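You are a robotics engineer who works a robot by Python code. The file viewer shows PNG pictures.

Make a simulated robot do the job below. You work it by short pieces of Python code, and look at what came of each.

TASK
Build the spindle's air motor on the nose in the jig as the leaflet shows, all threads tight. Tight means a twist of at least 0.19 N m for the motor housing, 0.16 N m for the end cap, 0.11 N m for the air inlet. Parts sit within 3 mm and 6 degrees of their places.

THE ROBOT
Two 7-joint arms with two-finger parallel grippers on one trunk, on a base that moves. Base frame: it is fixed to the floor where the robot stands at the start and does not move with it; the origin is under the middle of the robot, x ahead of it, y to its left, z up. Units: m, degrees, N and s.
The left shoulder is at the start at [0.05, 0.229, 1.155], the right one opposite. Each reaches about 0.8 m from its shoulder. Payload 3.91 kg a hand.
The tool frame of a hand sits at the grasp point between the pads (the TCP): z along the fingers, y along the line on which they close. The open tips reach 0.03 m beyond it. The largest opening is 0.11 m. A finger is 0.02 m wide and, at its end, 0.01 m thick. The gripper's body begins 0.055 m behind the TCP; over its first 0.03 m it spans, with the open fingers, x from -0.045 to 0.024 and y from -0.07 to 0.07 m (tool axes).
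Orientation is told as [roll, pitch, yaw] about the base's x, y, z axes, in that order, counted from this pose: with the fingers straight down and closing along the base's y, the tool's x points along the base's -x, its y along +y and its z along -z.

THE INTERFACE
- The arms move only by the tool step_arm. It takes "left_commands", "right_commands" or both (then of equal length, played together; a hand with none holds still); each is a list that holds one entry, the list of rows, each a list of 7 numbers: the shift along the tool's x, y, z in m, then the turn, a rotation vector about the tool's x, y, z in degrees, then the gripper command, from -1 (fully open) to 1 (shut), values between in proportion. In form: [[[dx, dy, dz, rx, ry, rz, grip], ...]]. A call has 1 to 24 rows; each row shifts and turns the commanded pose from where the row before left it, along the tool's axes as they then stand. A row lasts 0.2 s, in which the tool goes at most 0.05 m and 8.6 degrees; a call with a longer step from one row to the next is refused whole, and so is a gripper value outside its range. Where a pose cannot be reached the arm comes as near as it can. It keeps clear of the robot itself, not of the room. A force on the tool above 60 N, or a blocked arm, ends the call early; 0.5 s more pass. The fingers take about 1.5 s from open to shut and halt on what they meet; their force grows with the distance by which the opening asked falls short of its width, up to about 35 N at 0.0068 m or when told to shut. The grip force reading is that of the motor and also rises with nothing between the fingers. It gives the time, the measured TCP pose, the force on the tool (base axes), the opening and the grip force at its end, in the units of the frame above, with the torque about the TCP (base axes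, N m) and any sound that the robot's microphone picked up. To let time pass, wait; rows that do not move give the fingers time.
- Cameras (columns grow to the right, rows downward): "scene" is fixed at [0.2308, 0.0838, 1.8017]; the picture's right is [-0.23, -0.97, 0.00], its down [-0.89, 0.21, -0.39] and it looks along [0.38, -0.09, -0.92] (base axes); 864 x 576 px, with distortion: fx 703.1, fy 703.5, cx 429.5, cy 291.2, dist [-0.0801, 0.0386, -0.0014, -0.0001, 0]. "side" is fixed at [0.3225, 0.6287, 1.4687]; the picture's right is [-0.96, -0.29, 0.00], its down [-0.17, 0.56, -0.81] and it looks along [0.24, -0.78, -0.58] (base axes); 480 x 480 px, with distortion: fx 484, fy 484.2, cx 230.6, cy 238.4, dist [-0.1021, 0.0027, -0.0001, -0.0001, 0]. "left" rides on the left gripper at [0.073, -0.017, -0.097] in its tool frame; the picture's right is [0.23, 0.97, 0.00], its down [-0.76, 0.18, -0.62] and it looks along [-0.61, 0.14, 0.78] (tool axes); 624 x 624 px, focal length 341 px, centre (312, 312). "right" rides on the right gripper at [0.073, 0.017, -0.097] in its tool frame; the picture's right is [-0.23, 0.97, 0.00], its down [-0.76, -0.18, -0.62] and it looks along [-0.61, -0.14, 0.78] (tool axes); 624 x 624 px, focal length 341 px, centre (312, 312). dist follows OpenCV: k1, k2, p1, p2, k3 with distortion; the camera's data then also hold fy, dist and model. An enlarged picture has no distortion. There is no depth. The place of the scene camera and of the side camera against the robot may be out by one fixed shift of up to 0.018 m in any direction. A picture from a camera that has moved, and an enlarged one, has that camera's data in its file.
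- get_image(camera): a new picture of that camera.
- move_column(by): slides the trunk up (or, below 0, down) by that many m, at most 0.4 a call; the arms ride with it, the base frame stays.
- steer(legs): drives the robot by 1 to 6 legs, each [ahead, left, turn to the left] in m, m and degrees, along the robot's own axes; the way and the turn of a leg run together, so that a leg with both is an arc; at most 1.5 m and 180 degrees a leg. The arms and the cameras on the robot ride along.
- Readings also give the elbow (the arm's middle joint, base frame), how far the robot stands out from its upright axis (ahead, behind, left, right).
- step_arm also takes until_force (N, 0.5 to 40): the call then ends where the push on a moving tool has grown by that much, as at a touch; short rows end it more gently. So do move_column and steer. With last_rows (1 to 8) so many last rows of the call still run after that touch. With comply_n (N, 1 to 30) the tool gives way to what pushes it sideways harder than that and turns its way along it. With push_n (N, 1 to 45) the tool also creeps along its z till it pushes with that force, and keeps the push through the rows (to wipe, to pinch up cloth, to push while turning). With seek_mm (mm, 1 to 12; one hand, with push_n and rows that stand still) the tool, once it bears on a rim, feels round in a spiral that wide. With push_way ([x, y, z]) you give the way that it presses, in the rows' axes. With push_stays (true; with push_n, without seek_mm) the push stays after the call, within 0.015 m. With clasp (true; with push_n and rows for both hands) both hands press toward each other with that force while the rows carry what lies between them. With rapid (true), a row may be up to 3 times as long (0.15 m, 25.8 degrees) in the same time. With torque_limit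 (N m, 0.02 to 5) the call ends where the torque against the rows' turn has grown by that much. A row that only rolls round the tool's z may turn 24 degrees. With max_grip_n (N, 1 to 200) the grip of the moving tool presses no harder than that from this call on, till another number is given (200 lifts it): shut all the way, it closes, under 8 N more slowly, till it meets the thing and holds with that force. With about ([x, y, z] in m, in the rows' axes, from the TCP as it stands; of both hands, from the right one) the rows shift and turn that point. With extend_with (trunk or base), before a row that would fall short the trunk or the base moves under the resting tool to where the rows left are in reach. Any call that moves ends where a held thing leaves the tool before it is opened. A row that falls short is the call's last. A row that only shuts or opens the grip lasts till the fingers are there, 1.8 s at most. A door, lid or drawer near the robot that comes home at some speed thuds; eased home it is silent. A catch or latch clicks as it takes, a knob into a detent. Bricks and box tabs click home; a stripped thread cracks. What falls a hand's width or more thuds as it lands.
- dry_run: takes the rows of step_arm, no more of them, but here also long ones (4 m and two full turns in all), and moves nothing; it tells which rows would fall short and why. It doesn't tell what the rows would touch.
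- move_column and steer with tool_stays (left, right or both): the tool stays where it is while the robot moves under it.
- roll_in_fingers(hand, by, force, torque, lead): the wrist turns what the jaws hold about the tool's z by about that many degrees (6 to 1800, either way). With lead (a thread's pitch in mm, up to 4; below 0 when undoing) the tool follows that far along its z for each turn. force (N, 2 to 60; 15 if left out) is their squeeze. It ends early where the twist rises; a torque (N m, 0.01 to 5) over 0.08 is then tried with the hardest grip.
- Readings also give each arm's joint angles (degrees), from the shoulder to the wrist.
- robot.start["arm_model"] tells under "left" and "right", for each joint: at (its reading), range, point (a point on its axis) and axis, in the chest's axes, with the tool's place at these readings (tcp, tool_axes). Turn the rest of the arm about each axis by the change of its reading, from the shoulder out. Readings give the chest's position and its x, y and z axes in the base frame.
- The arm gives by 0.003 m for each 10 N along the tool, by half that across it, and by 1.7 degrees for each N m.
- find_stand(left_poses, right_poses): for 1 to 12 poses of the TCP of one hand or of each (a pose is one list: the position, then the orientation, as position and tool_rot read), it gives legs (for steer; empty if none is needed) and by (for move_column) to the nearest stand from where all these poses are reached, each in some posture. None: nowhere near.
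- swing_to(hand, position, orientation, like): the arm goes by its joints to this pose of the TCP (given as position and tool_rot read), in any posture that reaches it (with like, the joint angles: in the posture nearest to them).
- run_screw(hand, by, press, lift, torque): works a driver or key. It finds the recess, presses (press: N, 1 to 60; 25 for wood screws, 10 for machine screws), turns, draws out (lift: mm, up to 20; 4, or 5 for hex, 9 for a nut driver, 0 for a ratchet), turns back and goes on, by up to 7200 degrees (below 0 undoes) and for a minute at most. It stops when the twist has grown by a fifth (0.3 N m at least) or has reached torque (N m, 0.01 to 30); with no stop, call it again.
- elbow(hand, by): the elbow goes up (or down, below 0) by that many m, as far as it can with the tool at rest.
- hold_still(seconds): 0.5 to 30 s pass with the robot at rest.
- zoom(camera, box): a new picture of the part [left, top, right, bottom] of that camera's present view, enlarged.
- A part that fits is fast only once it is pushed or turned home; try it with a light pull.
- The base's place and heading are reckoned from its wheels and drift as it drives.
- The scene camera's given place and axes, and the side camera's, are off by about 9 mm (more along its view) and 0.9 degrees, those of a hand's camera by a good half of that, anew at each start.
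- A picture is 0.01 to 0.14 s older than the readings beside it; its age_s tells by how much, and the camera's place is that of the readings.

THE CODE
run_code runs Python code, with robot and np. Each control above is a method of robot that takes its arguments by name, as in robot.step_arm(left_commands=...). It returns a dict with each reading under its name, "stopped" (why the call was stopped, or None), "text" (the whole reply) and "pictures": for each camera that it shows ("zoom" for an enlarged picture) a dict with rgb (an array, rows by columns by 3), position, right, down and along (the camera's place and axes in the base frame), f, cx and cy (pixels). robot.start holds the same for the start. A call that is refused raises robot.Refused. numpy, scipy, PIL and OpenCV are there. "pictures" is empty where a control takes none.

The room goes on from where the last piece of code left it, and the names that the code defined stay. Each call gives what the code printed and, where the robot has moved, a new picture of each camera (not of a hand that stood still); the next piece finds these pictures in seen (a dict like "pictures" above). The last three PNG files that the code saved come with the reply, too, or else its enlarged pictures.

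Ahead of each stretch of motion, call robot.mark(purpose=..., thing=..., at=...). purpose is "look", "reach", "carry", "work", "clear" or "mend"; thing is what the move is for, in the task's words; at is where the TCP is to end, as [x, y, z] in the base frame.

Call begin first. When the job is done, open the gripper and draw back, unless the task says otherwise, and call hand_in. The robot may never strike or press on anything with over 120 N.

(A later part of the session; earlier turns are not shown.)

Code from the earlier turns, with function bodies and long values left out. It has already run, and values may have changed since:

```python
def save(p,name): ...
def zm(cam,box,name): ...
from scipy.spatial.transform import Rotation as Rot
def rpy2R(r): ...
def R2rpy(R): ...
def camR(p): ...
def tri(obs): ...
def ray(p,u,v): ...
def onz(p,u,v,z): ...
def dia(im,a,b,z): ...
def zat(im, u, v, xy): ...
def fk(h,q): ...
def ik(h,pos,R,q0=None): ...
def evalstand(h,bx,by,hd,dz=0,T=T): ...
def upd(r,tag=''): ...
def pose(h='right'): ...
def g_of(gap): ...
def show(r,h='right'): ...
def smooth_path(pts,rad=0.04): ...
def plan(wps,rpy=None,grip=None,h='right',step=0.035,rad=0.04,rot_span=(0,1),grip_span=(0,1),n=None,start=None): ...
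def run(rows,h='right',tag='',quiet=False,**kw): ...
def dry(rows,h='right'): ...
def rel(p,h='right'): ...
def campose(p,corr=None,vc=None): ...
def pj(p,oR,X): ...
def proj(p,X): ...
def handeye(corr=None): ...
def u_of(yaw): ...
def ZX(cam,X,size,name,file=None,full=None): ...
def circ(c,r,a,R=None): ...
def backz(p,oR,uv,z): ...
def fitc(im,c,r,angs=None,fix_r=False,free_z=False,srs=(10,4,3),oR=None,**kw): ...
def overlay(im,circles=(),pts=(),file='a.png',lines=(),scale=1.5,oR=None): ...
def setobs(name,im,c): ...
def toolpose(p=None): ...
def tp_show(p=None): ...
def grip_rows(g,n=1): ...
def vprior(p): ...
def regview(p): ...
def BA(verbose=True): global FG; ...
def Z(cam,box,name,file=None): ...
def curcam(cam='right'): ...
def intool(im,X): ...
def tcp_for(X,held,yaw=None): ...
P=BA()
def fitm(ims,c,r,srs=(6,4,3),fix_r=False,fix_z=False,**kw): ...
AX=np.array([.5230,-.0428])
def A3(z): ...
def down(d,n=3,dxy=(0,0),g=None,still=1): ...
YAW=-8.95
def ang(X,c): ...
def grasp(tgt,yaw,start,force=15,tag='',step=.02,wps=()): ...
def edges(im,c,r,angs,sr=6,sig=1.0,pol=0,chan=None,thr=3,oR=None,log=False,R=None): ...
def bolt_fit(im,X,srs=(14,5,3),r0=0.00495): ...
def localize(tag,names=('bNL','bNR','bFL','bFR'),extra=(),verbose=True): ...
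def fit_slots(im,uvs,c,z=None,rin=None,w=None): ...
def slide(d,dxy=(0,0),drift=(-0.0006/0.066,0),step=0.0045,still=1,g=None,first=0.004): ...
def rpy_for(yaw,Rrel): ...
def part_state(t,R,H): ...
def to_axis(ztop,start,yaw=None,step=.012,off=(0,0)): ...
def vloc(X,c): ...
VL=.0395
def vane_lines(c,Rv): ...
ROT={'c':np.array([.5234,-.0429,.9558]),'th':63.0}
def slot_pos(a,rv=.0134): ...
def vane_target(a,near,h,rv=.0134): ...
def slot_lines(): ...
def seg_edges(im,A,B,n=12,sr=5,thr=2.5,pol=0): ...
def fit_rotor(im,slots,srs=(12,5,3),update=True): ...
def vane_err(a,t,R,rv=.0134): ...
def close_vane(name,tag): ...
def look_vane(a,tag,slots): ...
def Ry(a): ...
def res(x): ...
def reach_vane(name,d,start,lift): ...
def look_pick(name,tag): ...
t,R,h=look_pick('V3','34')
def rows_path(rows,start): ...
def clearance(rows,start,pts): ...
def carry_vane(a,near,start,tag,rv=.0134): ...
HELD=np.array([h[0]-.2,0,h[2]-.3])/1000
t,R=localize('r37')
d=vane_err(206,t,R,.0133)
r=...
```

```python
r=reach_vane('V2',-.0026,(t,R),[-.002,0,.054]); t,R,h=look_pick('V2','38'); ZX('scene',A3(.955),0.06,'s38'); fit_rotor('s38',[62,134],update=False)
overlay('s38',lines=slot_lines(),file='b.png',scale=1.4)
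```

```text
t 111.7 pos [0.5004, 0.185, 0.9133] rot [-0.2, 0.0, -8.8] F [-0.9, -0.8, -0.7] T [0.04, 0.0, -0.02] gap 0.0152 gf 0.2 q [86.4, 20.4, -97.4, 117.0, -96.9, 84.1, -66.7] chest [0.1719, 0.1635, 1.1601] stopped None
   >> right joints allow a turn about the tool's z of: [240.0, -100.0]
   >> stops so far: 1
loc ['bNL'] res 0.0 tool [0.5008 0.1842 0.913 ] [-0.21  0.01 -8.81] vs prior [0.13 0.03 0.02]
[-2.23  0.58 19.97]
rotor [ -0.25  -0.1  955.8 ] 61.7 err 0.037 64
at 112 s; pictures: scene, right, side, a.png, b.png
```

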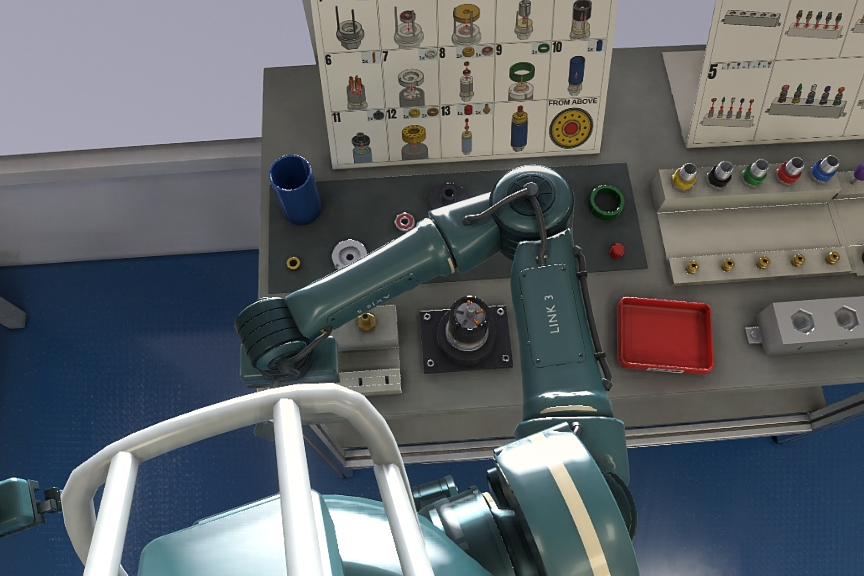

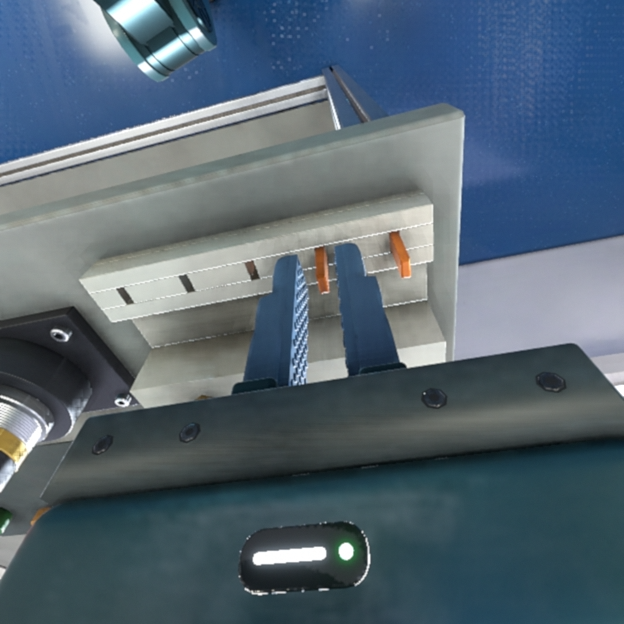

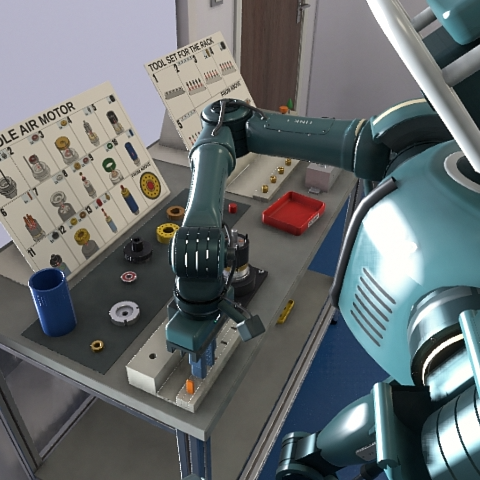

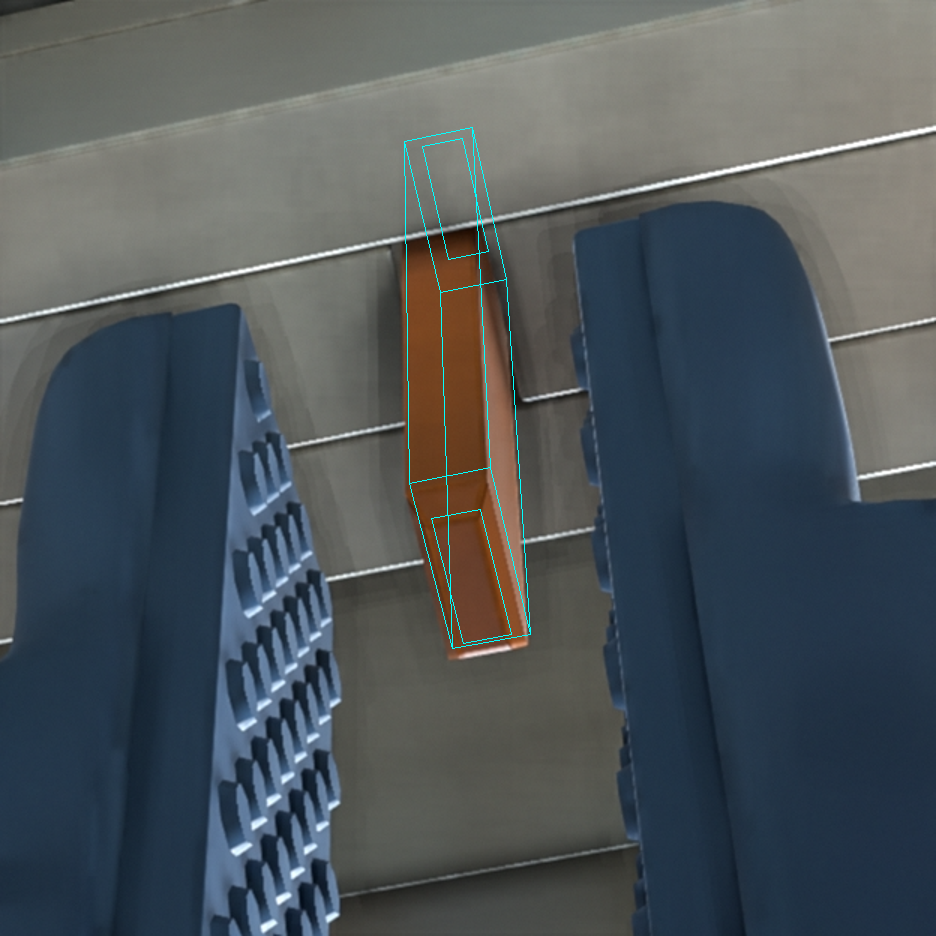

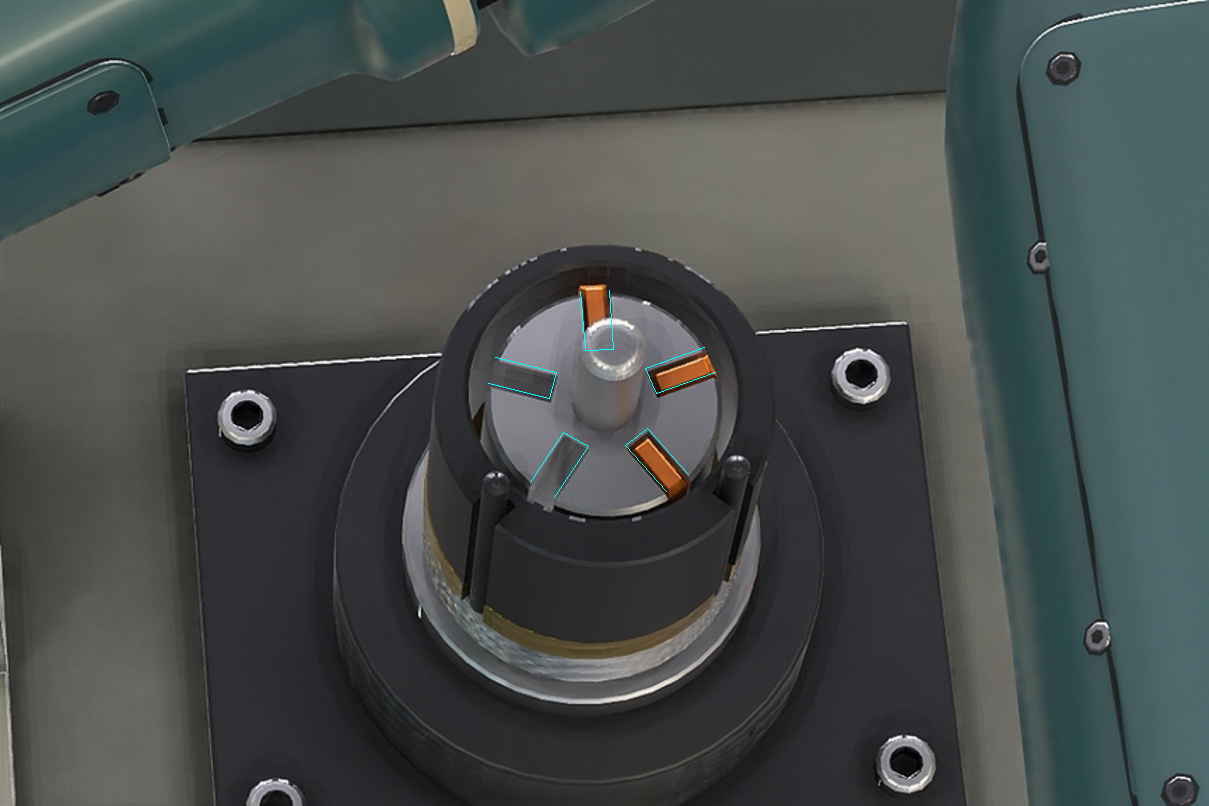

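```python
ROT['c'][:2]=AX+[.0001,-.0001]; ROT['th']=61.7
t,R=close_vane('V2','r39'); HELD=np.array([h[0]-.45,0,h[2]-.4])/1000
r=carry_vane(134,False,(t,R),'hover V2',.0133); t,R=look_vane(134,'40',[]); d=vane_err(134,t,R,.0133)
```

```text
t 112.7 pos [0.5003, 0.185, 0.9133] rot [-0.2, 0.0, -8.8] F [0.0, 0.0, 0.7] T [-0.04, -0.01, 0.0] gap 0.0028 gf 22.0 q [86.4, 20.4, -97.4, 117.0, -96.9, 84.0, -66.7] chest [0.1719, 0.1635, 1.1601] stopped None
   >> right joints allow a turn about the tool's z of: [240.0, -100.0]
   >> stops so far: 1
clear {'shaft': 3.4, 'pinL': 3.8, 'pinR': 20.7, 'stack': 5.1, 'inlet': 83.9}
t 117.4 pos [0.5115, -0.0317, 1.0221] rot [0.2, -0.1, -46.5] F [-0.1, -0.1, -0.4] T [0.01, 0.04, 0.0] gap 0.0031 gf 14.9 q [95.0, 67.3, -82.9, 135.7, -80.4, 96.6, -57.3] chest [0.1719, 0.1636, 1.16] stopped None
   >> right joints allow a turn about the tool's z of: [230.0, -110.0]
   >> stops so far: 1
  skip bFR 6.57 0.015 12
loc ['bNL', 'bNR', 'bFL'] res 0.3 tool [ 0.5119 -0.0314  1.0222] [  0.17  -0.16 -46.47] vs prior [ 0.23 -0.11  0.54]
vane end: radial -0.12 tang -0.05 height 7.35 rpy [  0.17  -0.16 -46.47] slot 133.7 tips 0.9922
at 117 s; pictures: scene, right, side, a.png, b.png
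```

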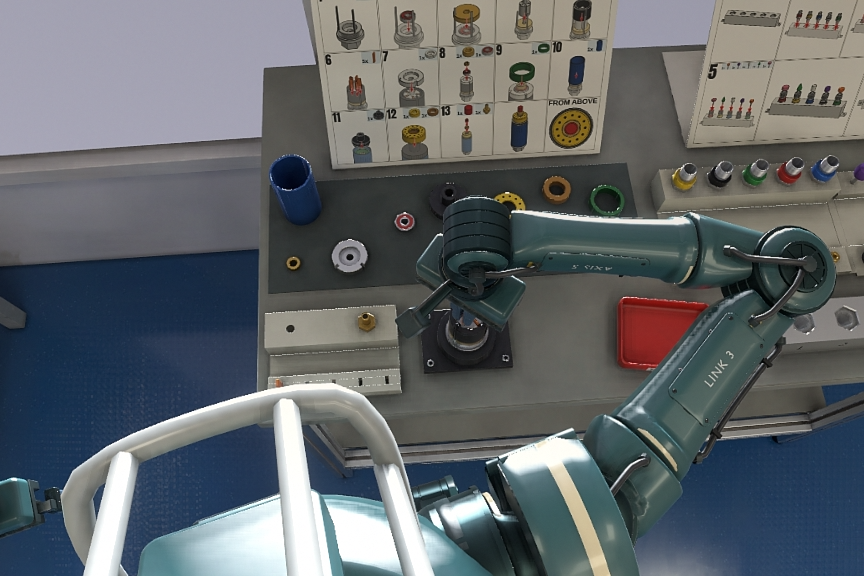

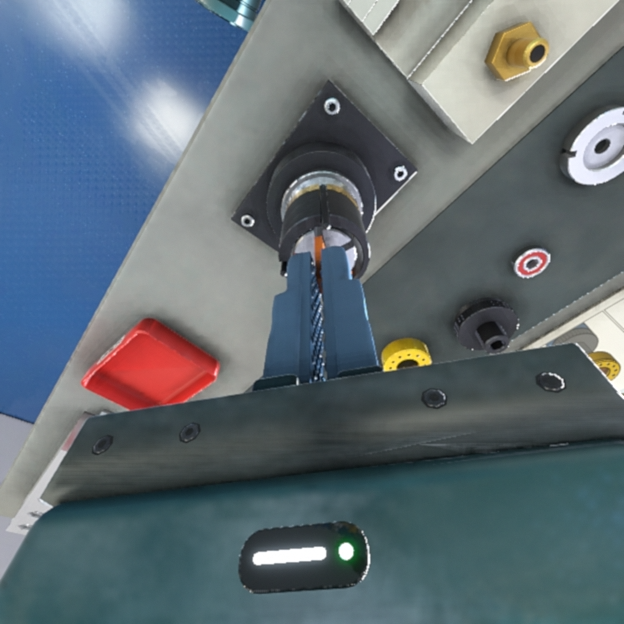

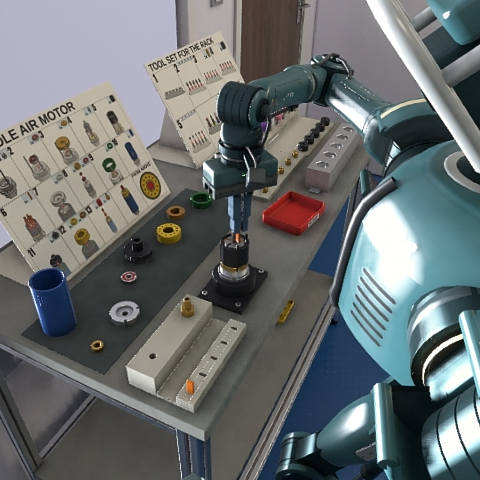

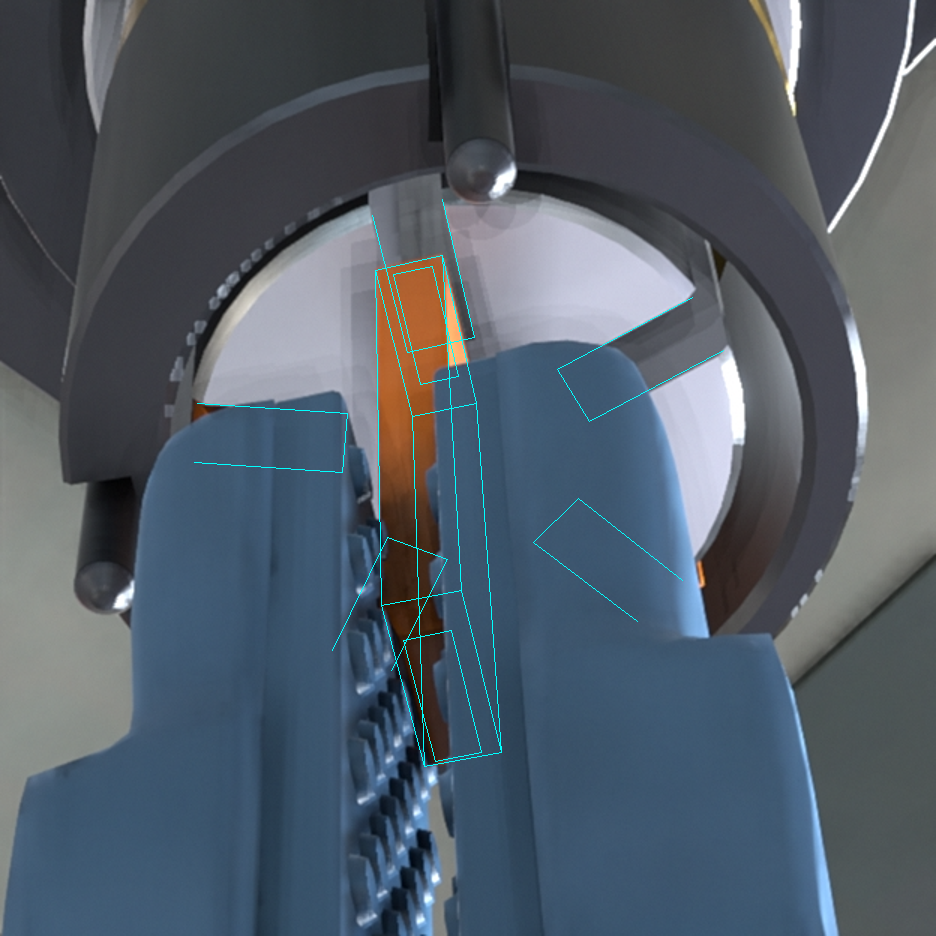

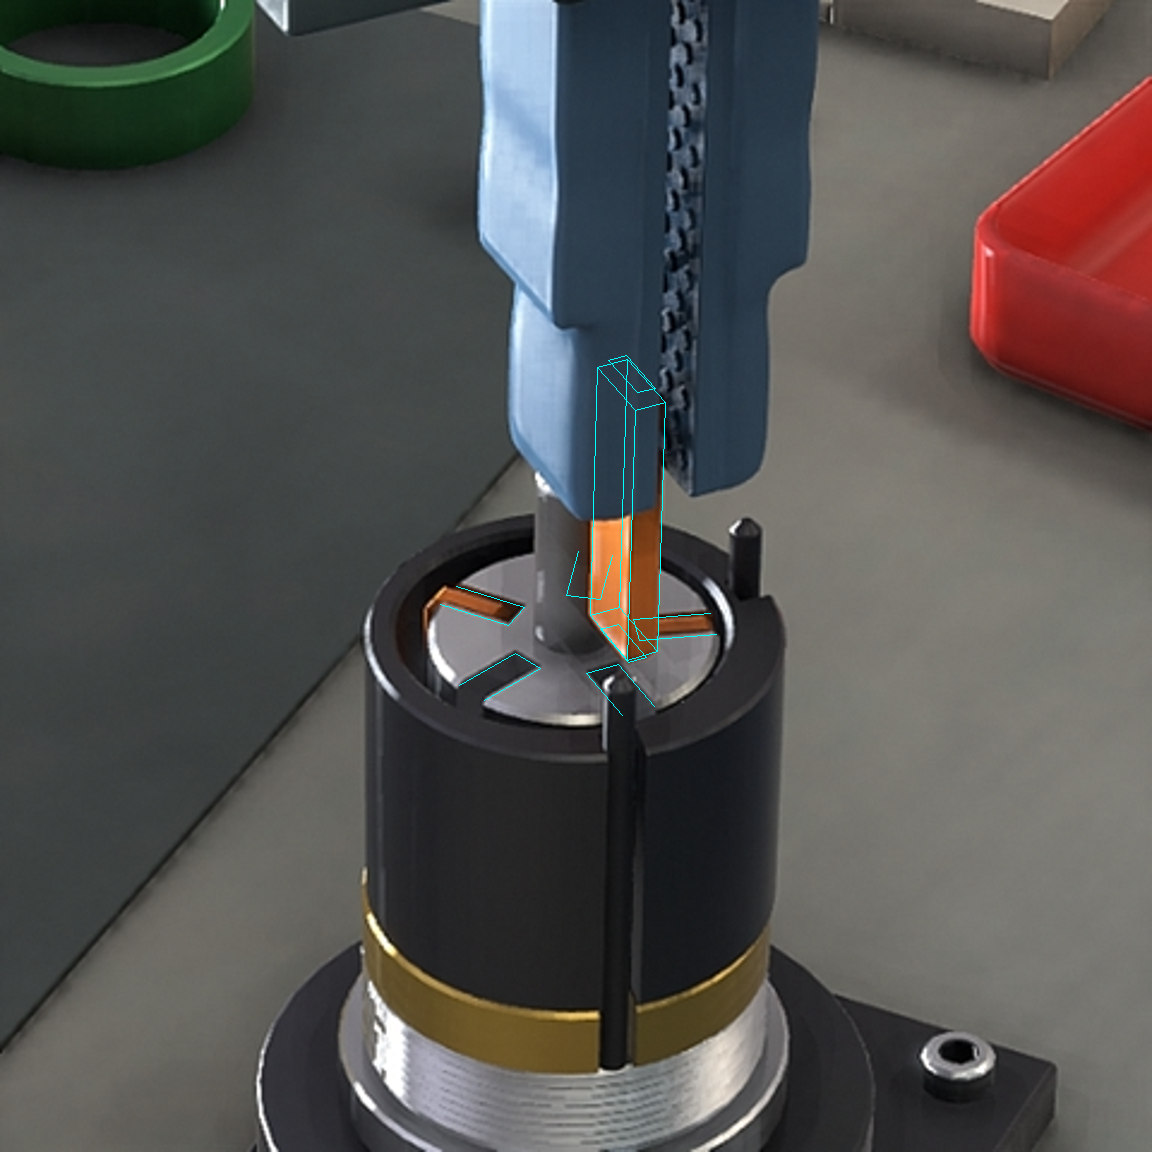

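```python
r=run(slide(t[2]-.03-.9695,-d[:2],drift=(-0.0003/0.06,0),first=.0015,step=.003),tag='ins V2',until_force=3)
t,R=localize('r41'); d=vane_err(134,t,R,.0133)
if not r['stopped'] and d[2]<-.012:
    robot.mark(purpose='clear',thing='vane',at=t.tolist())
    r=run(grip_rows(g_of(0.010)),tag='rel V2',quiet=True)
ZX('side',A3(.965),0.06,'d41','a.png'); ZX('right',A3(.96),0.06,'r41_v','b.png')
```

```text
t 119.7 pos [0.5111, -0.0312, 0.9979] rot [0.2, -0.1, -46.5] F [0.2, -0.8, 0.1] T [0.0, 0.03, -0.01] gap 0.0031 gf 15.0 q [91.7, 67.7, -84.8, 136.5, -84.8, 94.1, -57.3] chest [0.1719, 0.1635, 1.16] stopped None
   >> right joints allow a turn about the tool's z of: [230.0, -110.0]
   >> stops so far: 1
  skip bFR 4.93 0.067 12
loc ['bNL', 'bNR', 'bFL'] res 0.2 tool [ 0.5114 -0.0313  0.9986] [  0.17  -0.12 -46.48] vs prior [ 0.11 -0.53  0.38]
vane end: radial 0.40 tang 0.25 height -16.26 rpy [  0.17  -0.12 -46.48] slot 133.7 tips 0.9686
at 121 s; pictures: scene, right, side, a.png, b.png
```

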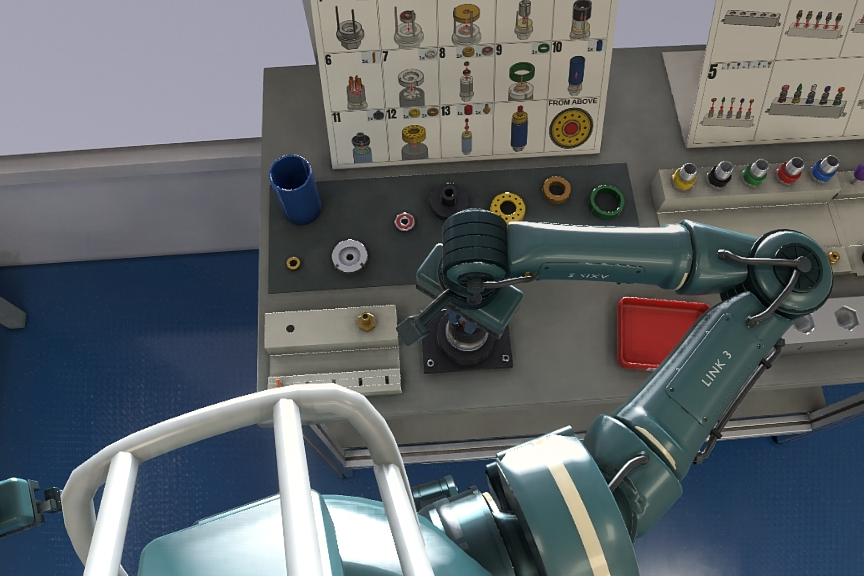

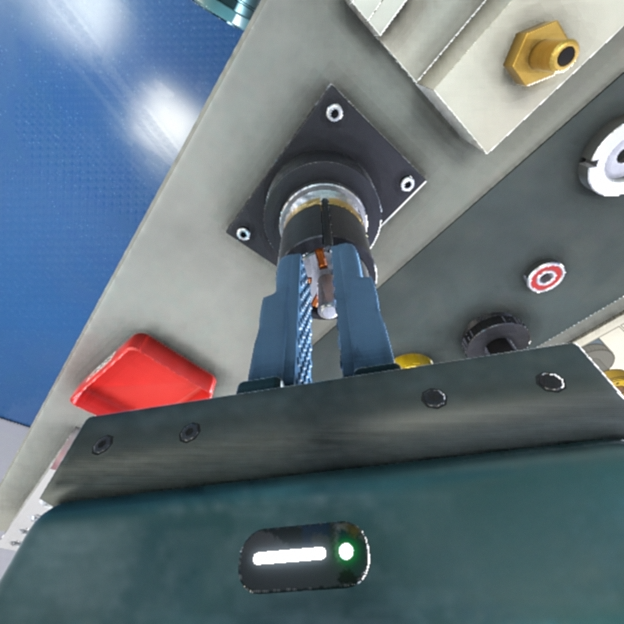

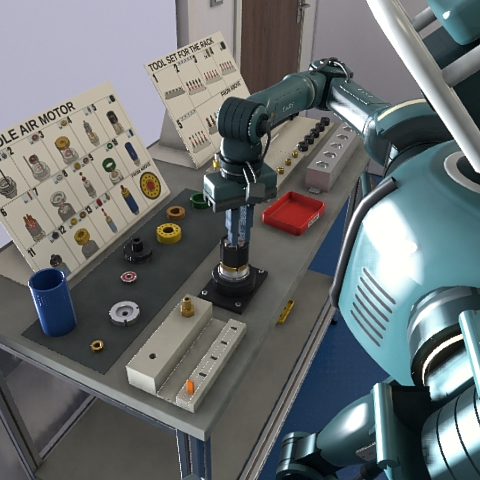

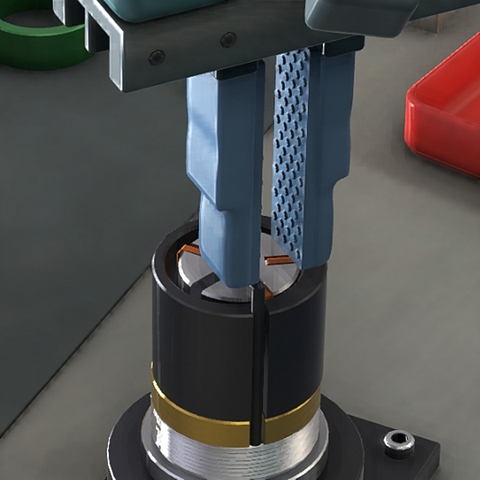

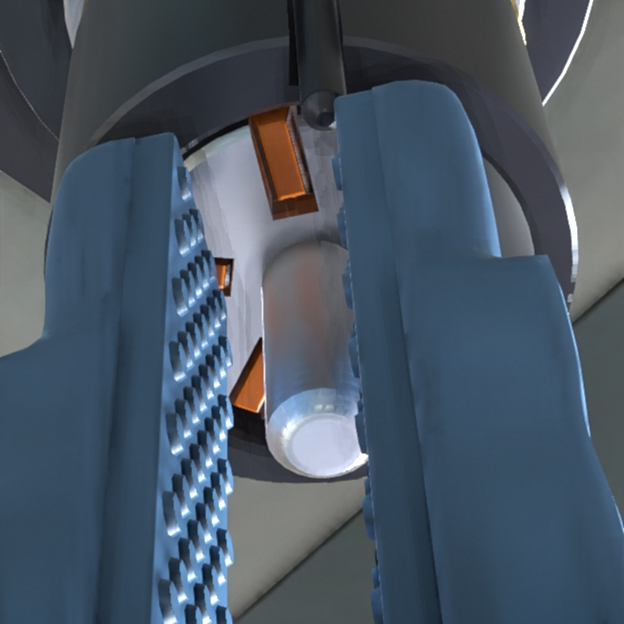

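```python
r=reach_vane('V1',-.003,(t,R),[-.002,.002,.054]); t,R,h=look_pick('V1','42'); ZX('scene',A3(.955),0.06,'s42'); fit_rotor('s42',[62],update=False)
overlay('s42',lines=slot_lines(),file='b.png',scale=1.4)
```

```text
t 124.9 pos [0.5054, 0.2198, 0.913] rot [0.2, 0.1, -8.8] F [-0.4, 0.4, -0.3] T [-0.01, 0.03, 0.0] gap 0.0155 gf 0.2 q [86.3, 13.9, -96.9, 110.5, -96.1, 83.8, -66.9] chest [0.1718, 0.1636, 1.1602] stopped None
   >> right joints allow a turn about the tool's z of: [240.0, -100.0]
   >> stops so far: 1
loc ['bNL'] res 0.1 tool [0.505  0.2204 0.9131] [ 0.13  0.16 -8.78] vs prior [-0.33  0.03 -0.19]
[-3.87  0.32 20.03]
rotor [ -0.26  -0.11 955.8 ] 61.75 err 0.043 32
at 125 s; pictures: scene, right, side, a.png, b.png
```

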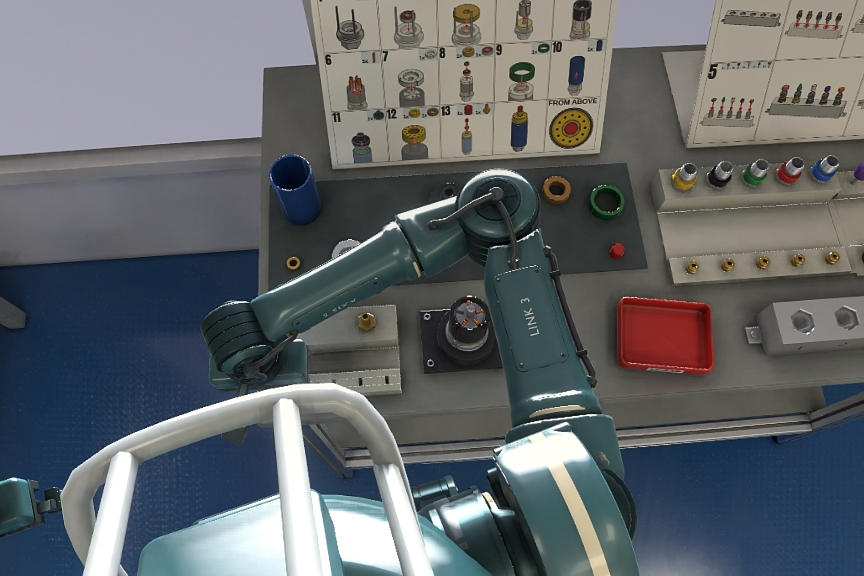

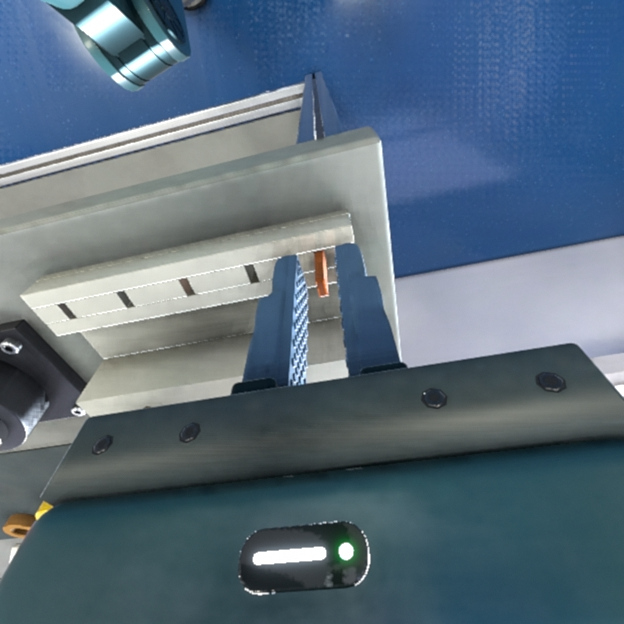

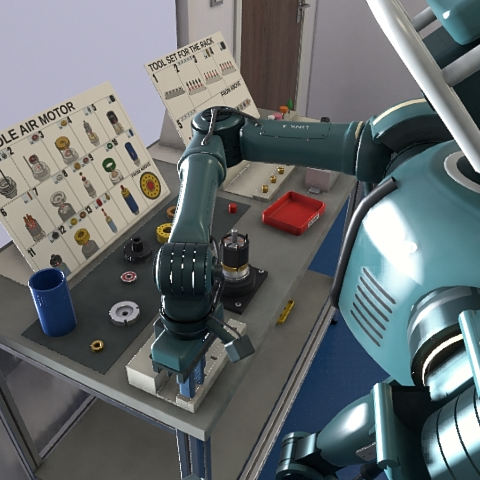

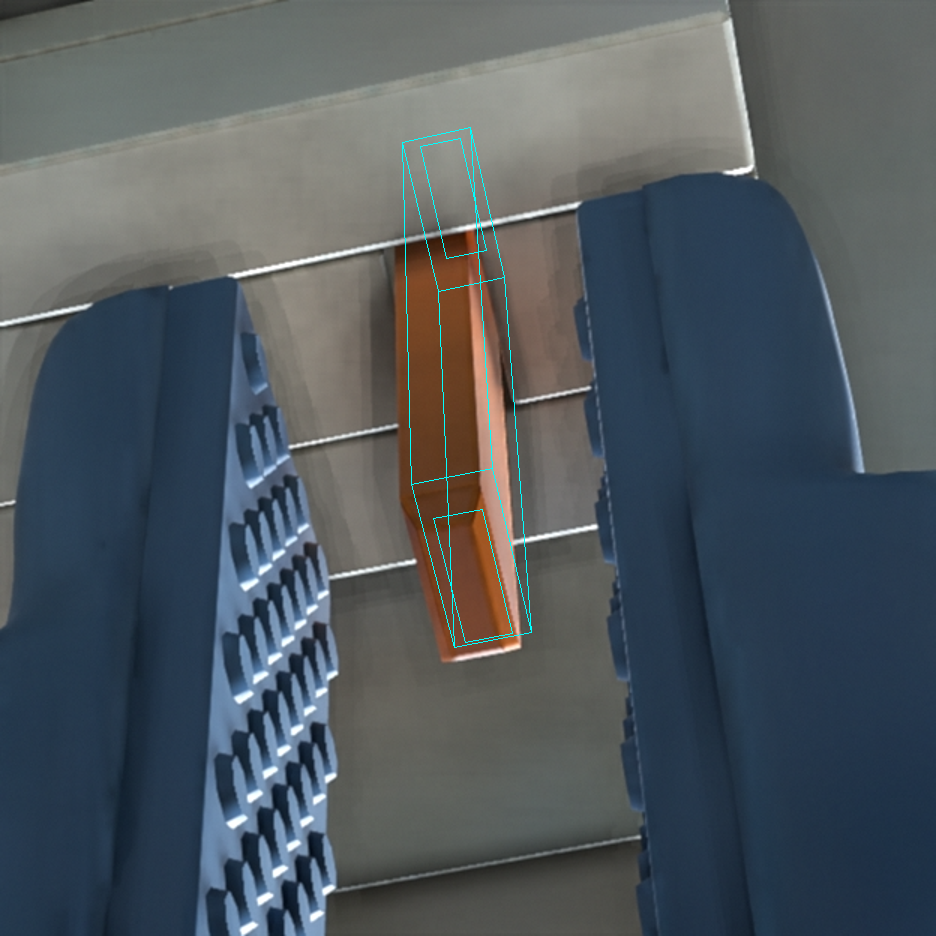

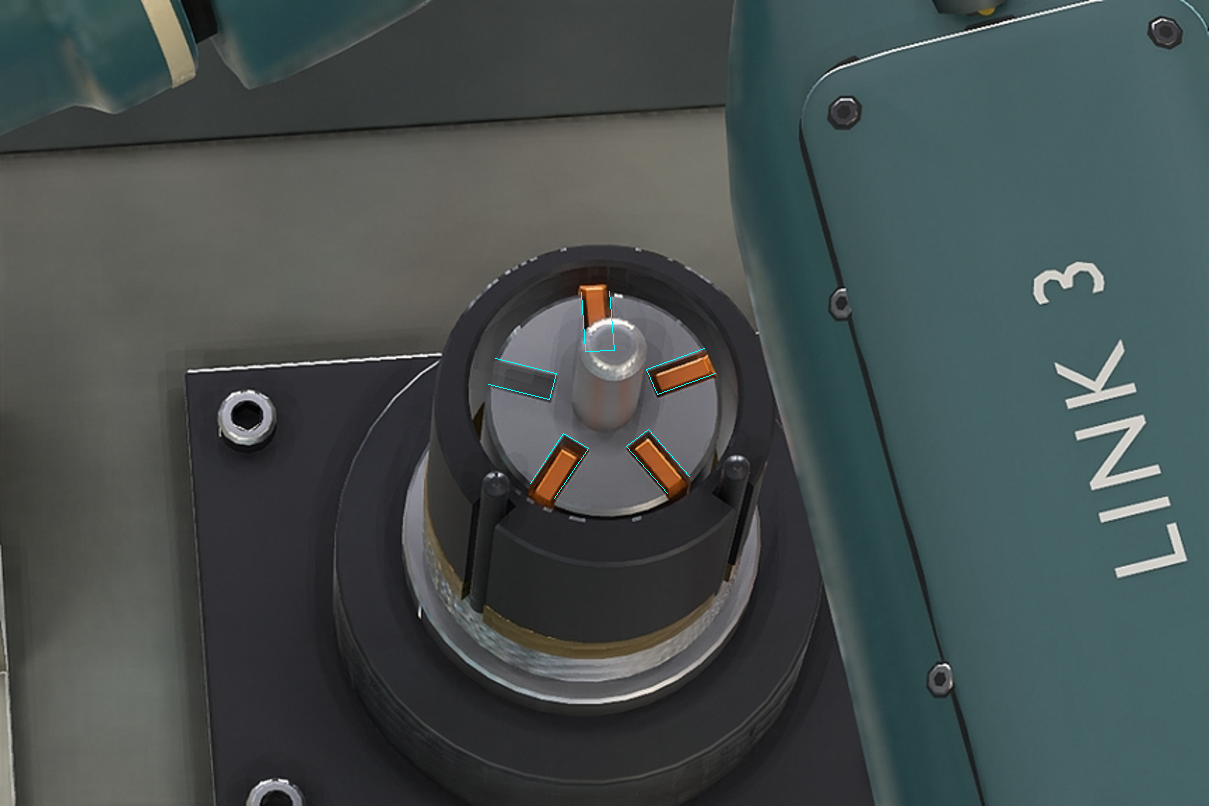

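```python
t,R=close_vane('V1','r43'); HELD=np.array([h[0]-.6,0,h[2]-.4])/1000
r=carry_vane(62,False,(t,R),'hover V1',.0135); t,R=look_vane(62,'44',[]); d=vane_err(62,t,R,.0135)
```

```text
t 125.9 pos [0.5054, 0.2194, 0.9128] rot [0.2, 0.1, -8.8] F [0.4, 0.4, 0.0] T [0.0, 0.0, 0.0] gap 0.003 gf 16.3 q [86.3, 13.9, -96.9, 110.5, -96.1, 83.8, -66.9] chest [0.1718, 0.1635, 1.1602] stopped None
   >> right joints allow a turn about the tool's z of: [240.0, -100.0]
   >> stops so far: 1
clear {'shaft': 3.7, 'pinL': 16.8, 'pinR': 29.3, 'stack': 5.1, 'inlet': 81.7}
t 131.1 pos [0.5319, -0.0276, 1.0223] rot [0.0, -0.3, -118.4] F [0.1, 0.7, 0.6] T [-0.01, 0.01, -0.02] gap 0.003 gf 16.9 q [101.6, 64.7, -91.1, 131.3, -80.1, 94.1, 12.4] chest [0.1711, 0.1638, 1.159] stopped None
   >> right joints allow a turn about the tool's z of: [160.0, -180.0]
   >> stops so far: 1
  skip bNR 8.48 0.026 7
loc ['bNL', 'bFL', 'bFR'] res 0.4 tool [ 0.5326 -0.0271  1.0223] [   0.06   -0.26 -118.36] vs prior [-0.46 -0.21 -0.22]
vane end: radial 0.22 tang -0.89 height 7.34 rpy [   0.06   -0.26 -118.36] slot 61.7 tips 0.9923
at 131 s; pictures: scene, right, side, a.png, b.png
```

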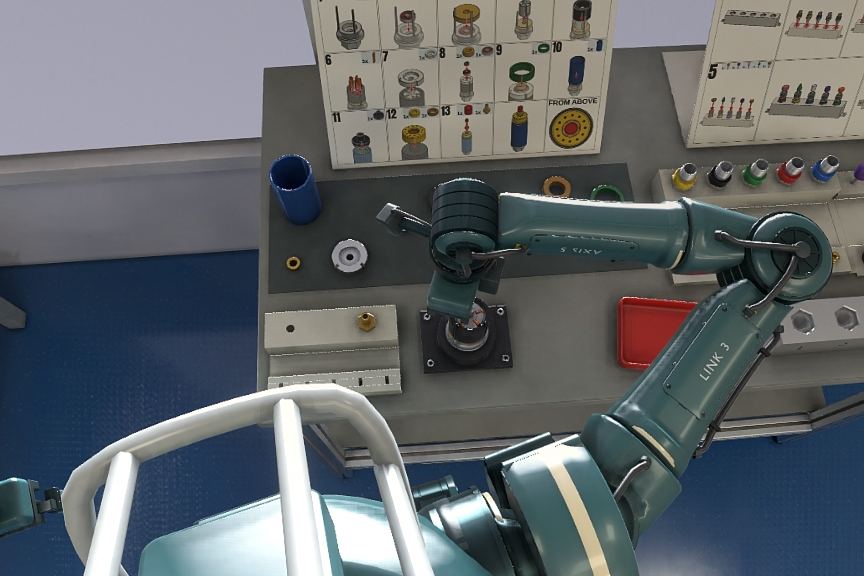

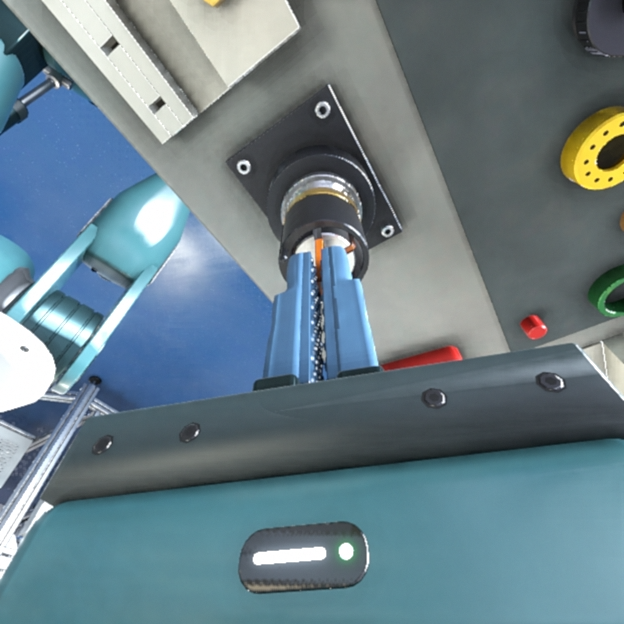

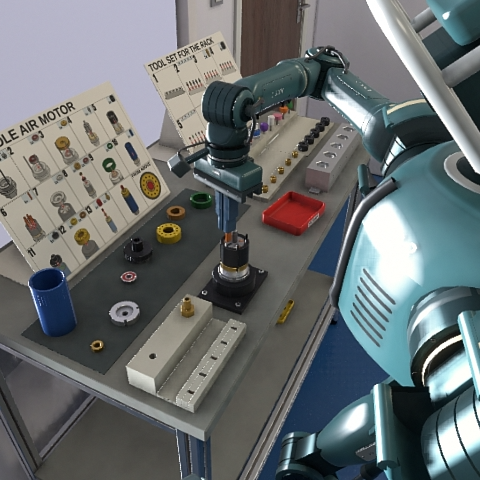

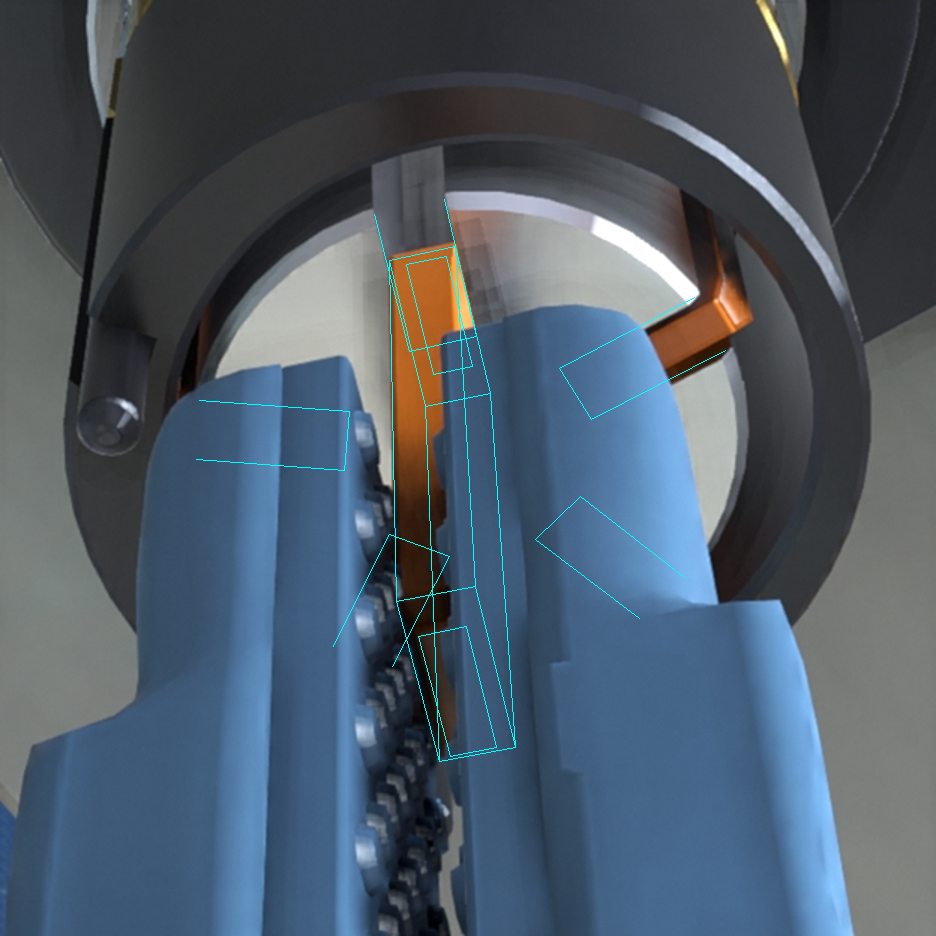

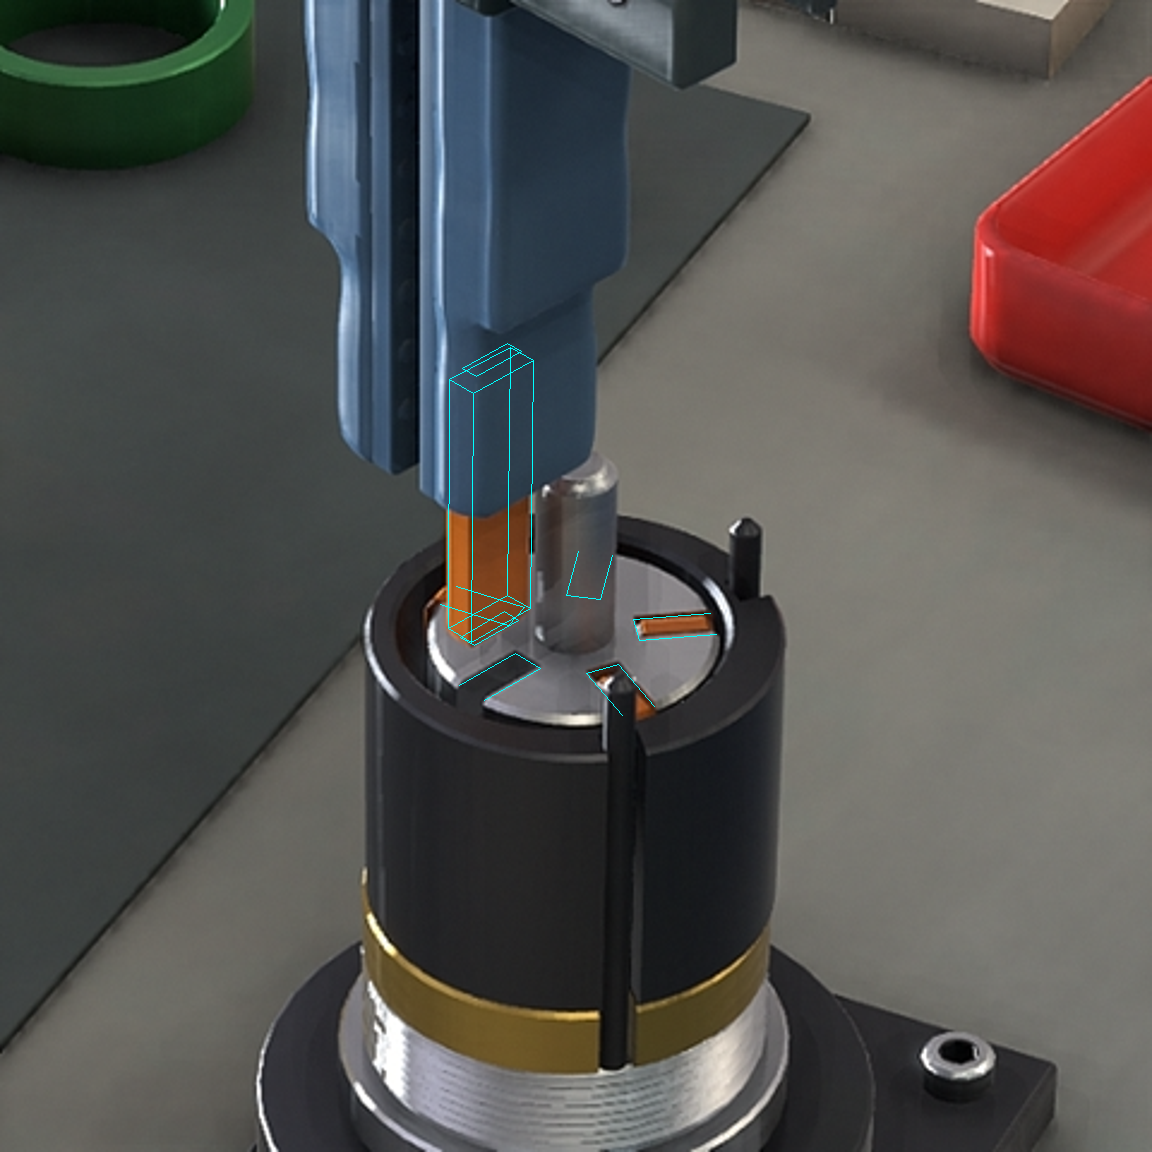

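```python
r=run(slide(t[2]-.03-.9610,-d[:2]*0.9,drift=(-0.0003/0.06,0),first=.0015,step=.003),tag='ins V1',until_force=3)
t,R=localize('r45'); d=vane_err(62,t,R,.0135)
if not r['stopped'] and d[2]<-.012:
    robot.mark(purpose='clear',thing='vane',at=t.tolist())
    r=run(grip_rows(g_of(0.009)),tag='rel V1',quiet=True)
ZX('side',A3(.965),0.06,'d45','a.png'); ZX('right',A3(.96),0.06,'r45_v','b.png')
c=P['rplate']; m=fitm({'r2_rpl':None,'r19_rplate':None,'r3_rpl':None,'r1_L':None,'s_L':None,'d_L':None},c-[0,0,.0005],.026,srs=(10,4,3),pol=-1); print(m)
overlay('r19_rplate',[(m[0],m[1])],file='c.png')
```

```text
t 133.7 pos [0.5311, -0.0267, 0.9916] rot [0.2, -0.2, -118.4] F [0.5, -0.8, -0.3] T [-0.03, -0.01, 0.03] gap 0.003 gf 16.5 q [97.5, 65.1, -93.3, 132.4, -85.4, 90.7, 12.8] chest [0.1711, 0.1638, 1.159] stopped None
   >> right joints allow a turn about the tool's z of: [160.0, -180.0]
   >> stops so far: 1
  skip bNR 5.19 0.049 13
loc ['bNL', 'bFL', 'bFR'] res 0.7 tool [ 0.5314 -0.0266  0.991 ] [   0.15   -0.21 -118.35] vs prior [-0.5  -0.24 -0.37]
vane end: radial 0.06 tang 0.27 height -23.87 rpy [   0.15   -0.21 -118.35] slot 61.7 tips 0.961
(array([0.6826, 0.0927, 0.8617]), np.float64(0.02585), 0.164, 493)
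at 135 s; pictures: scene, right, side, a.png, b.png, c.png
```

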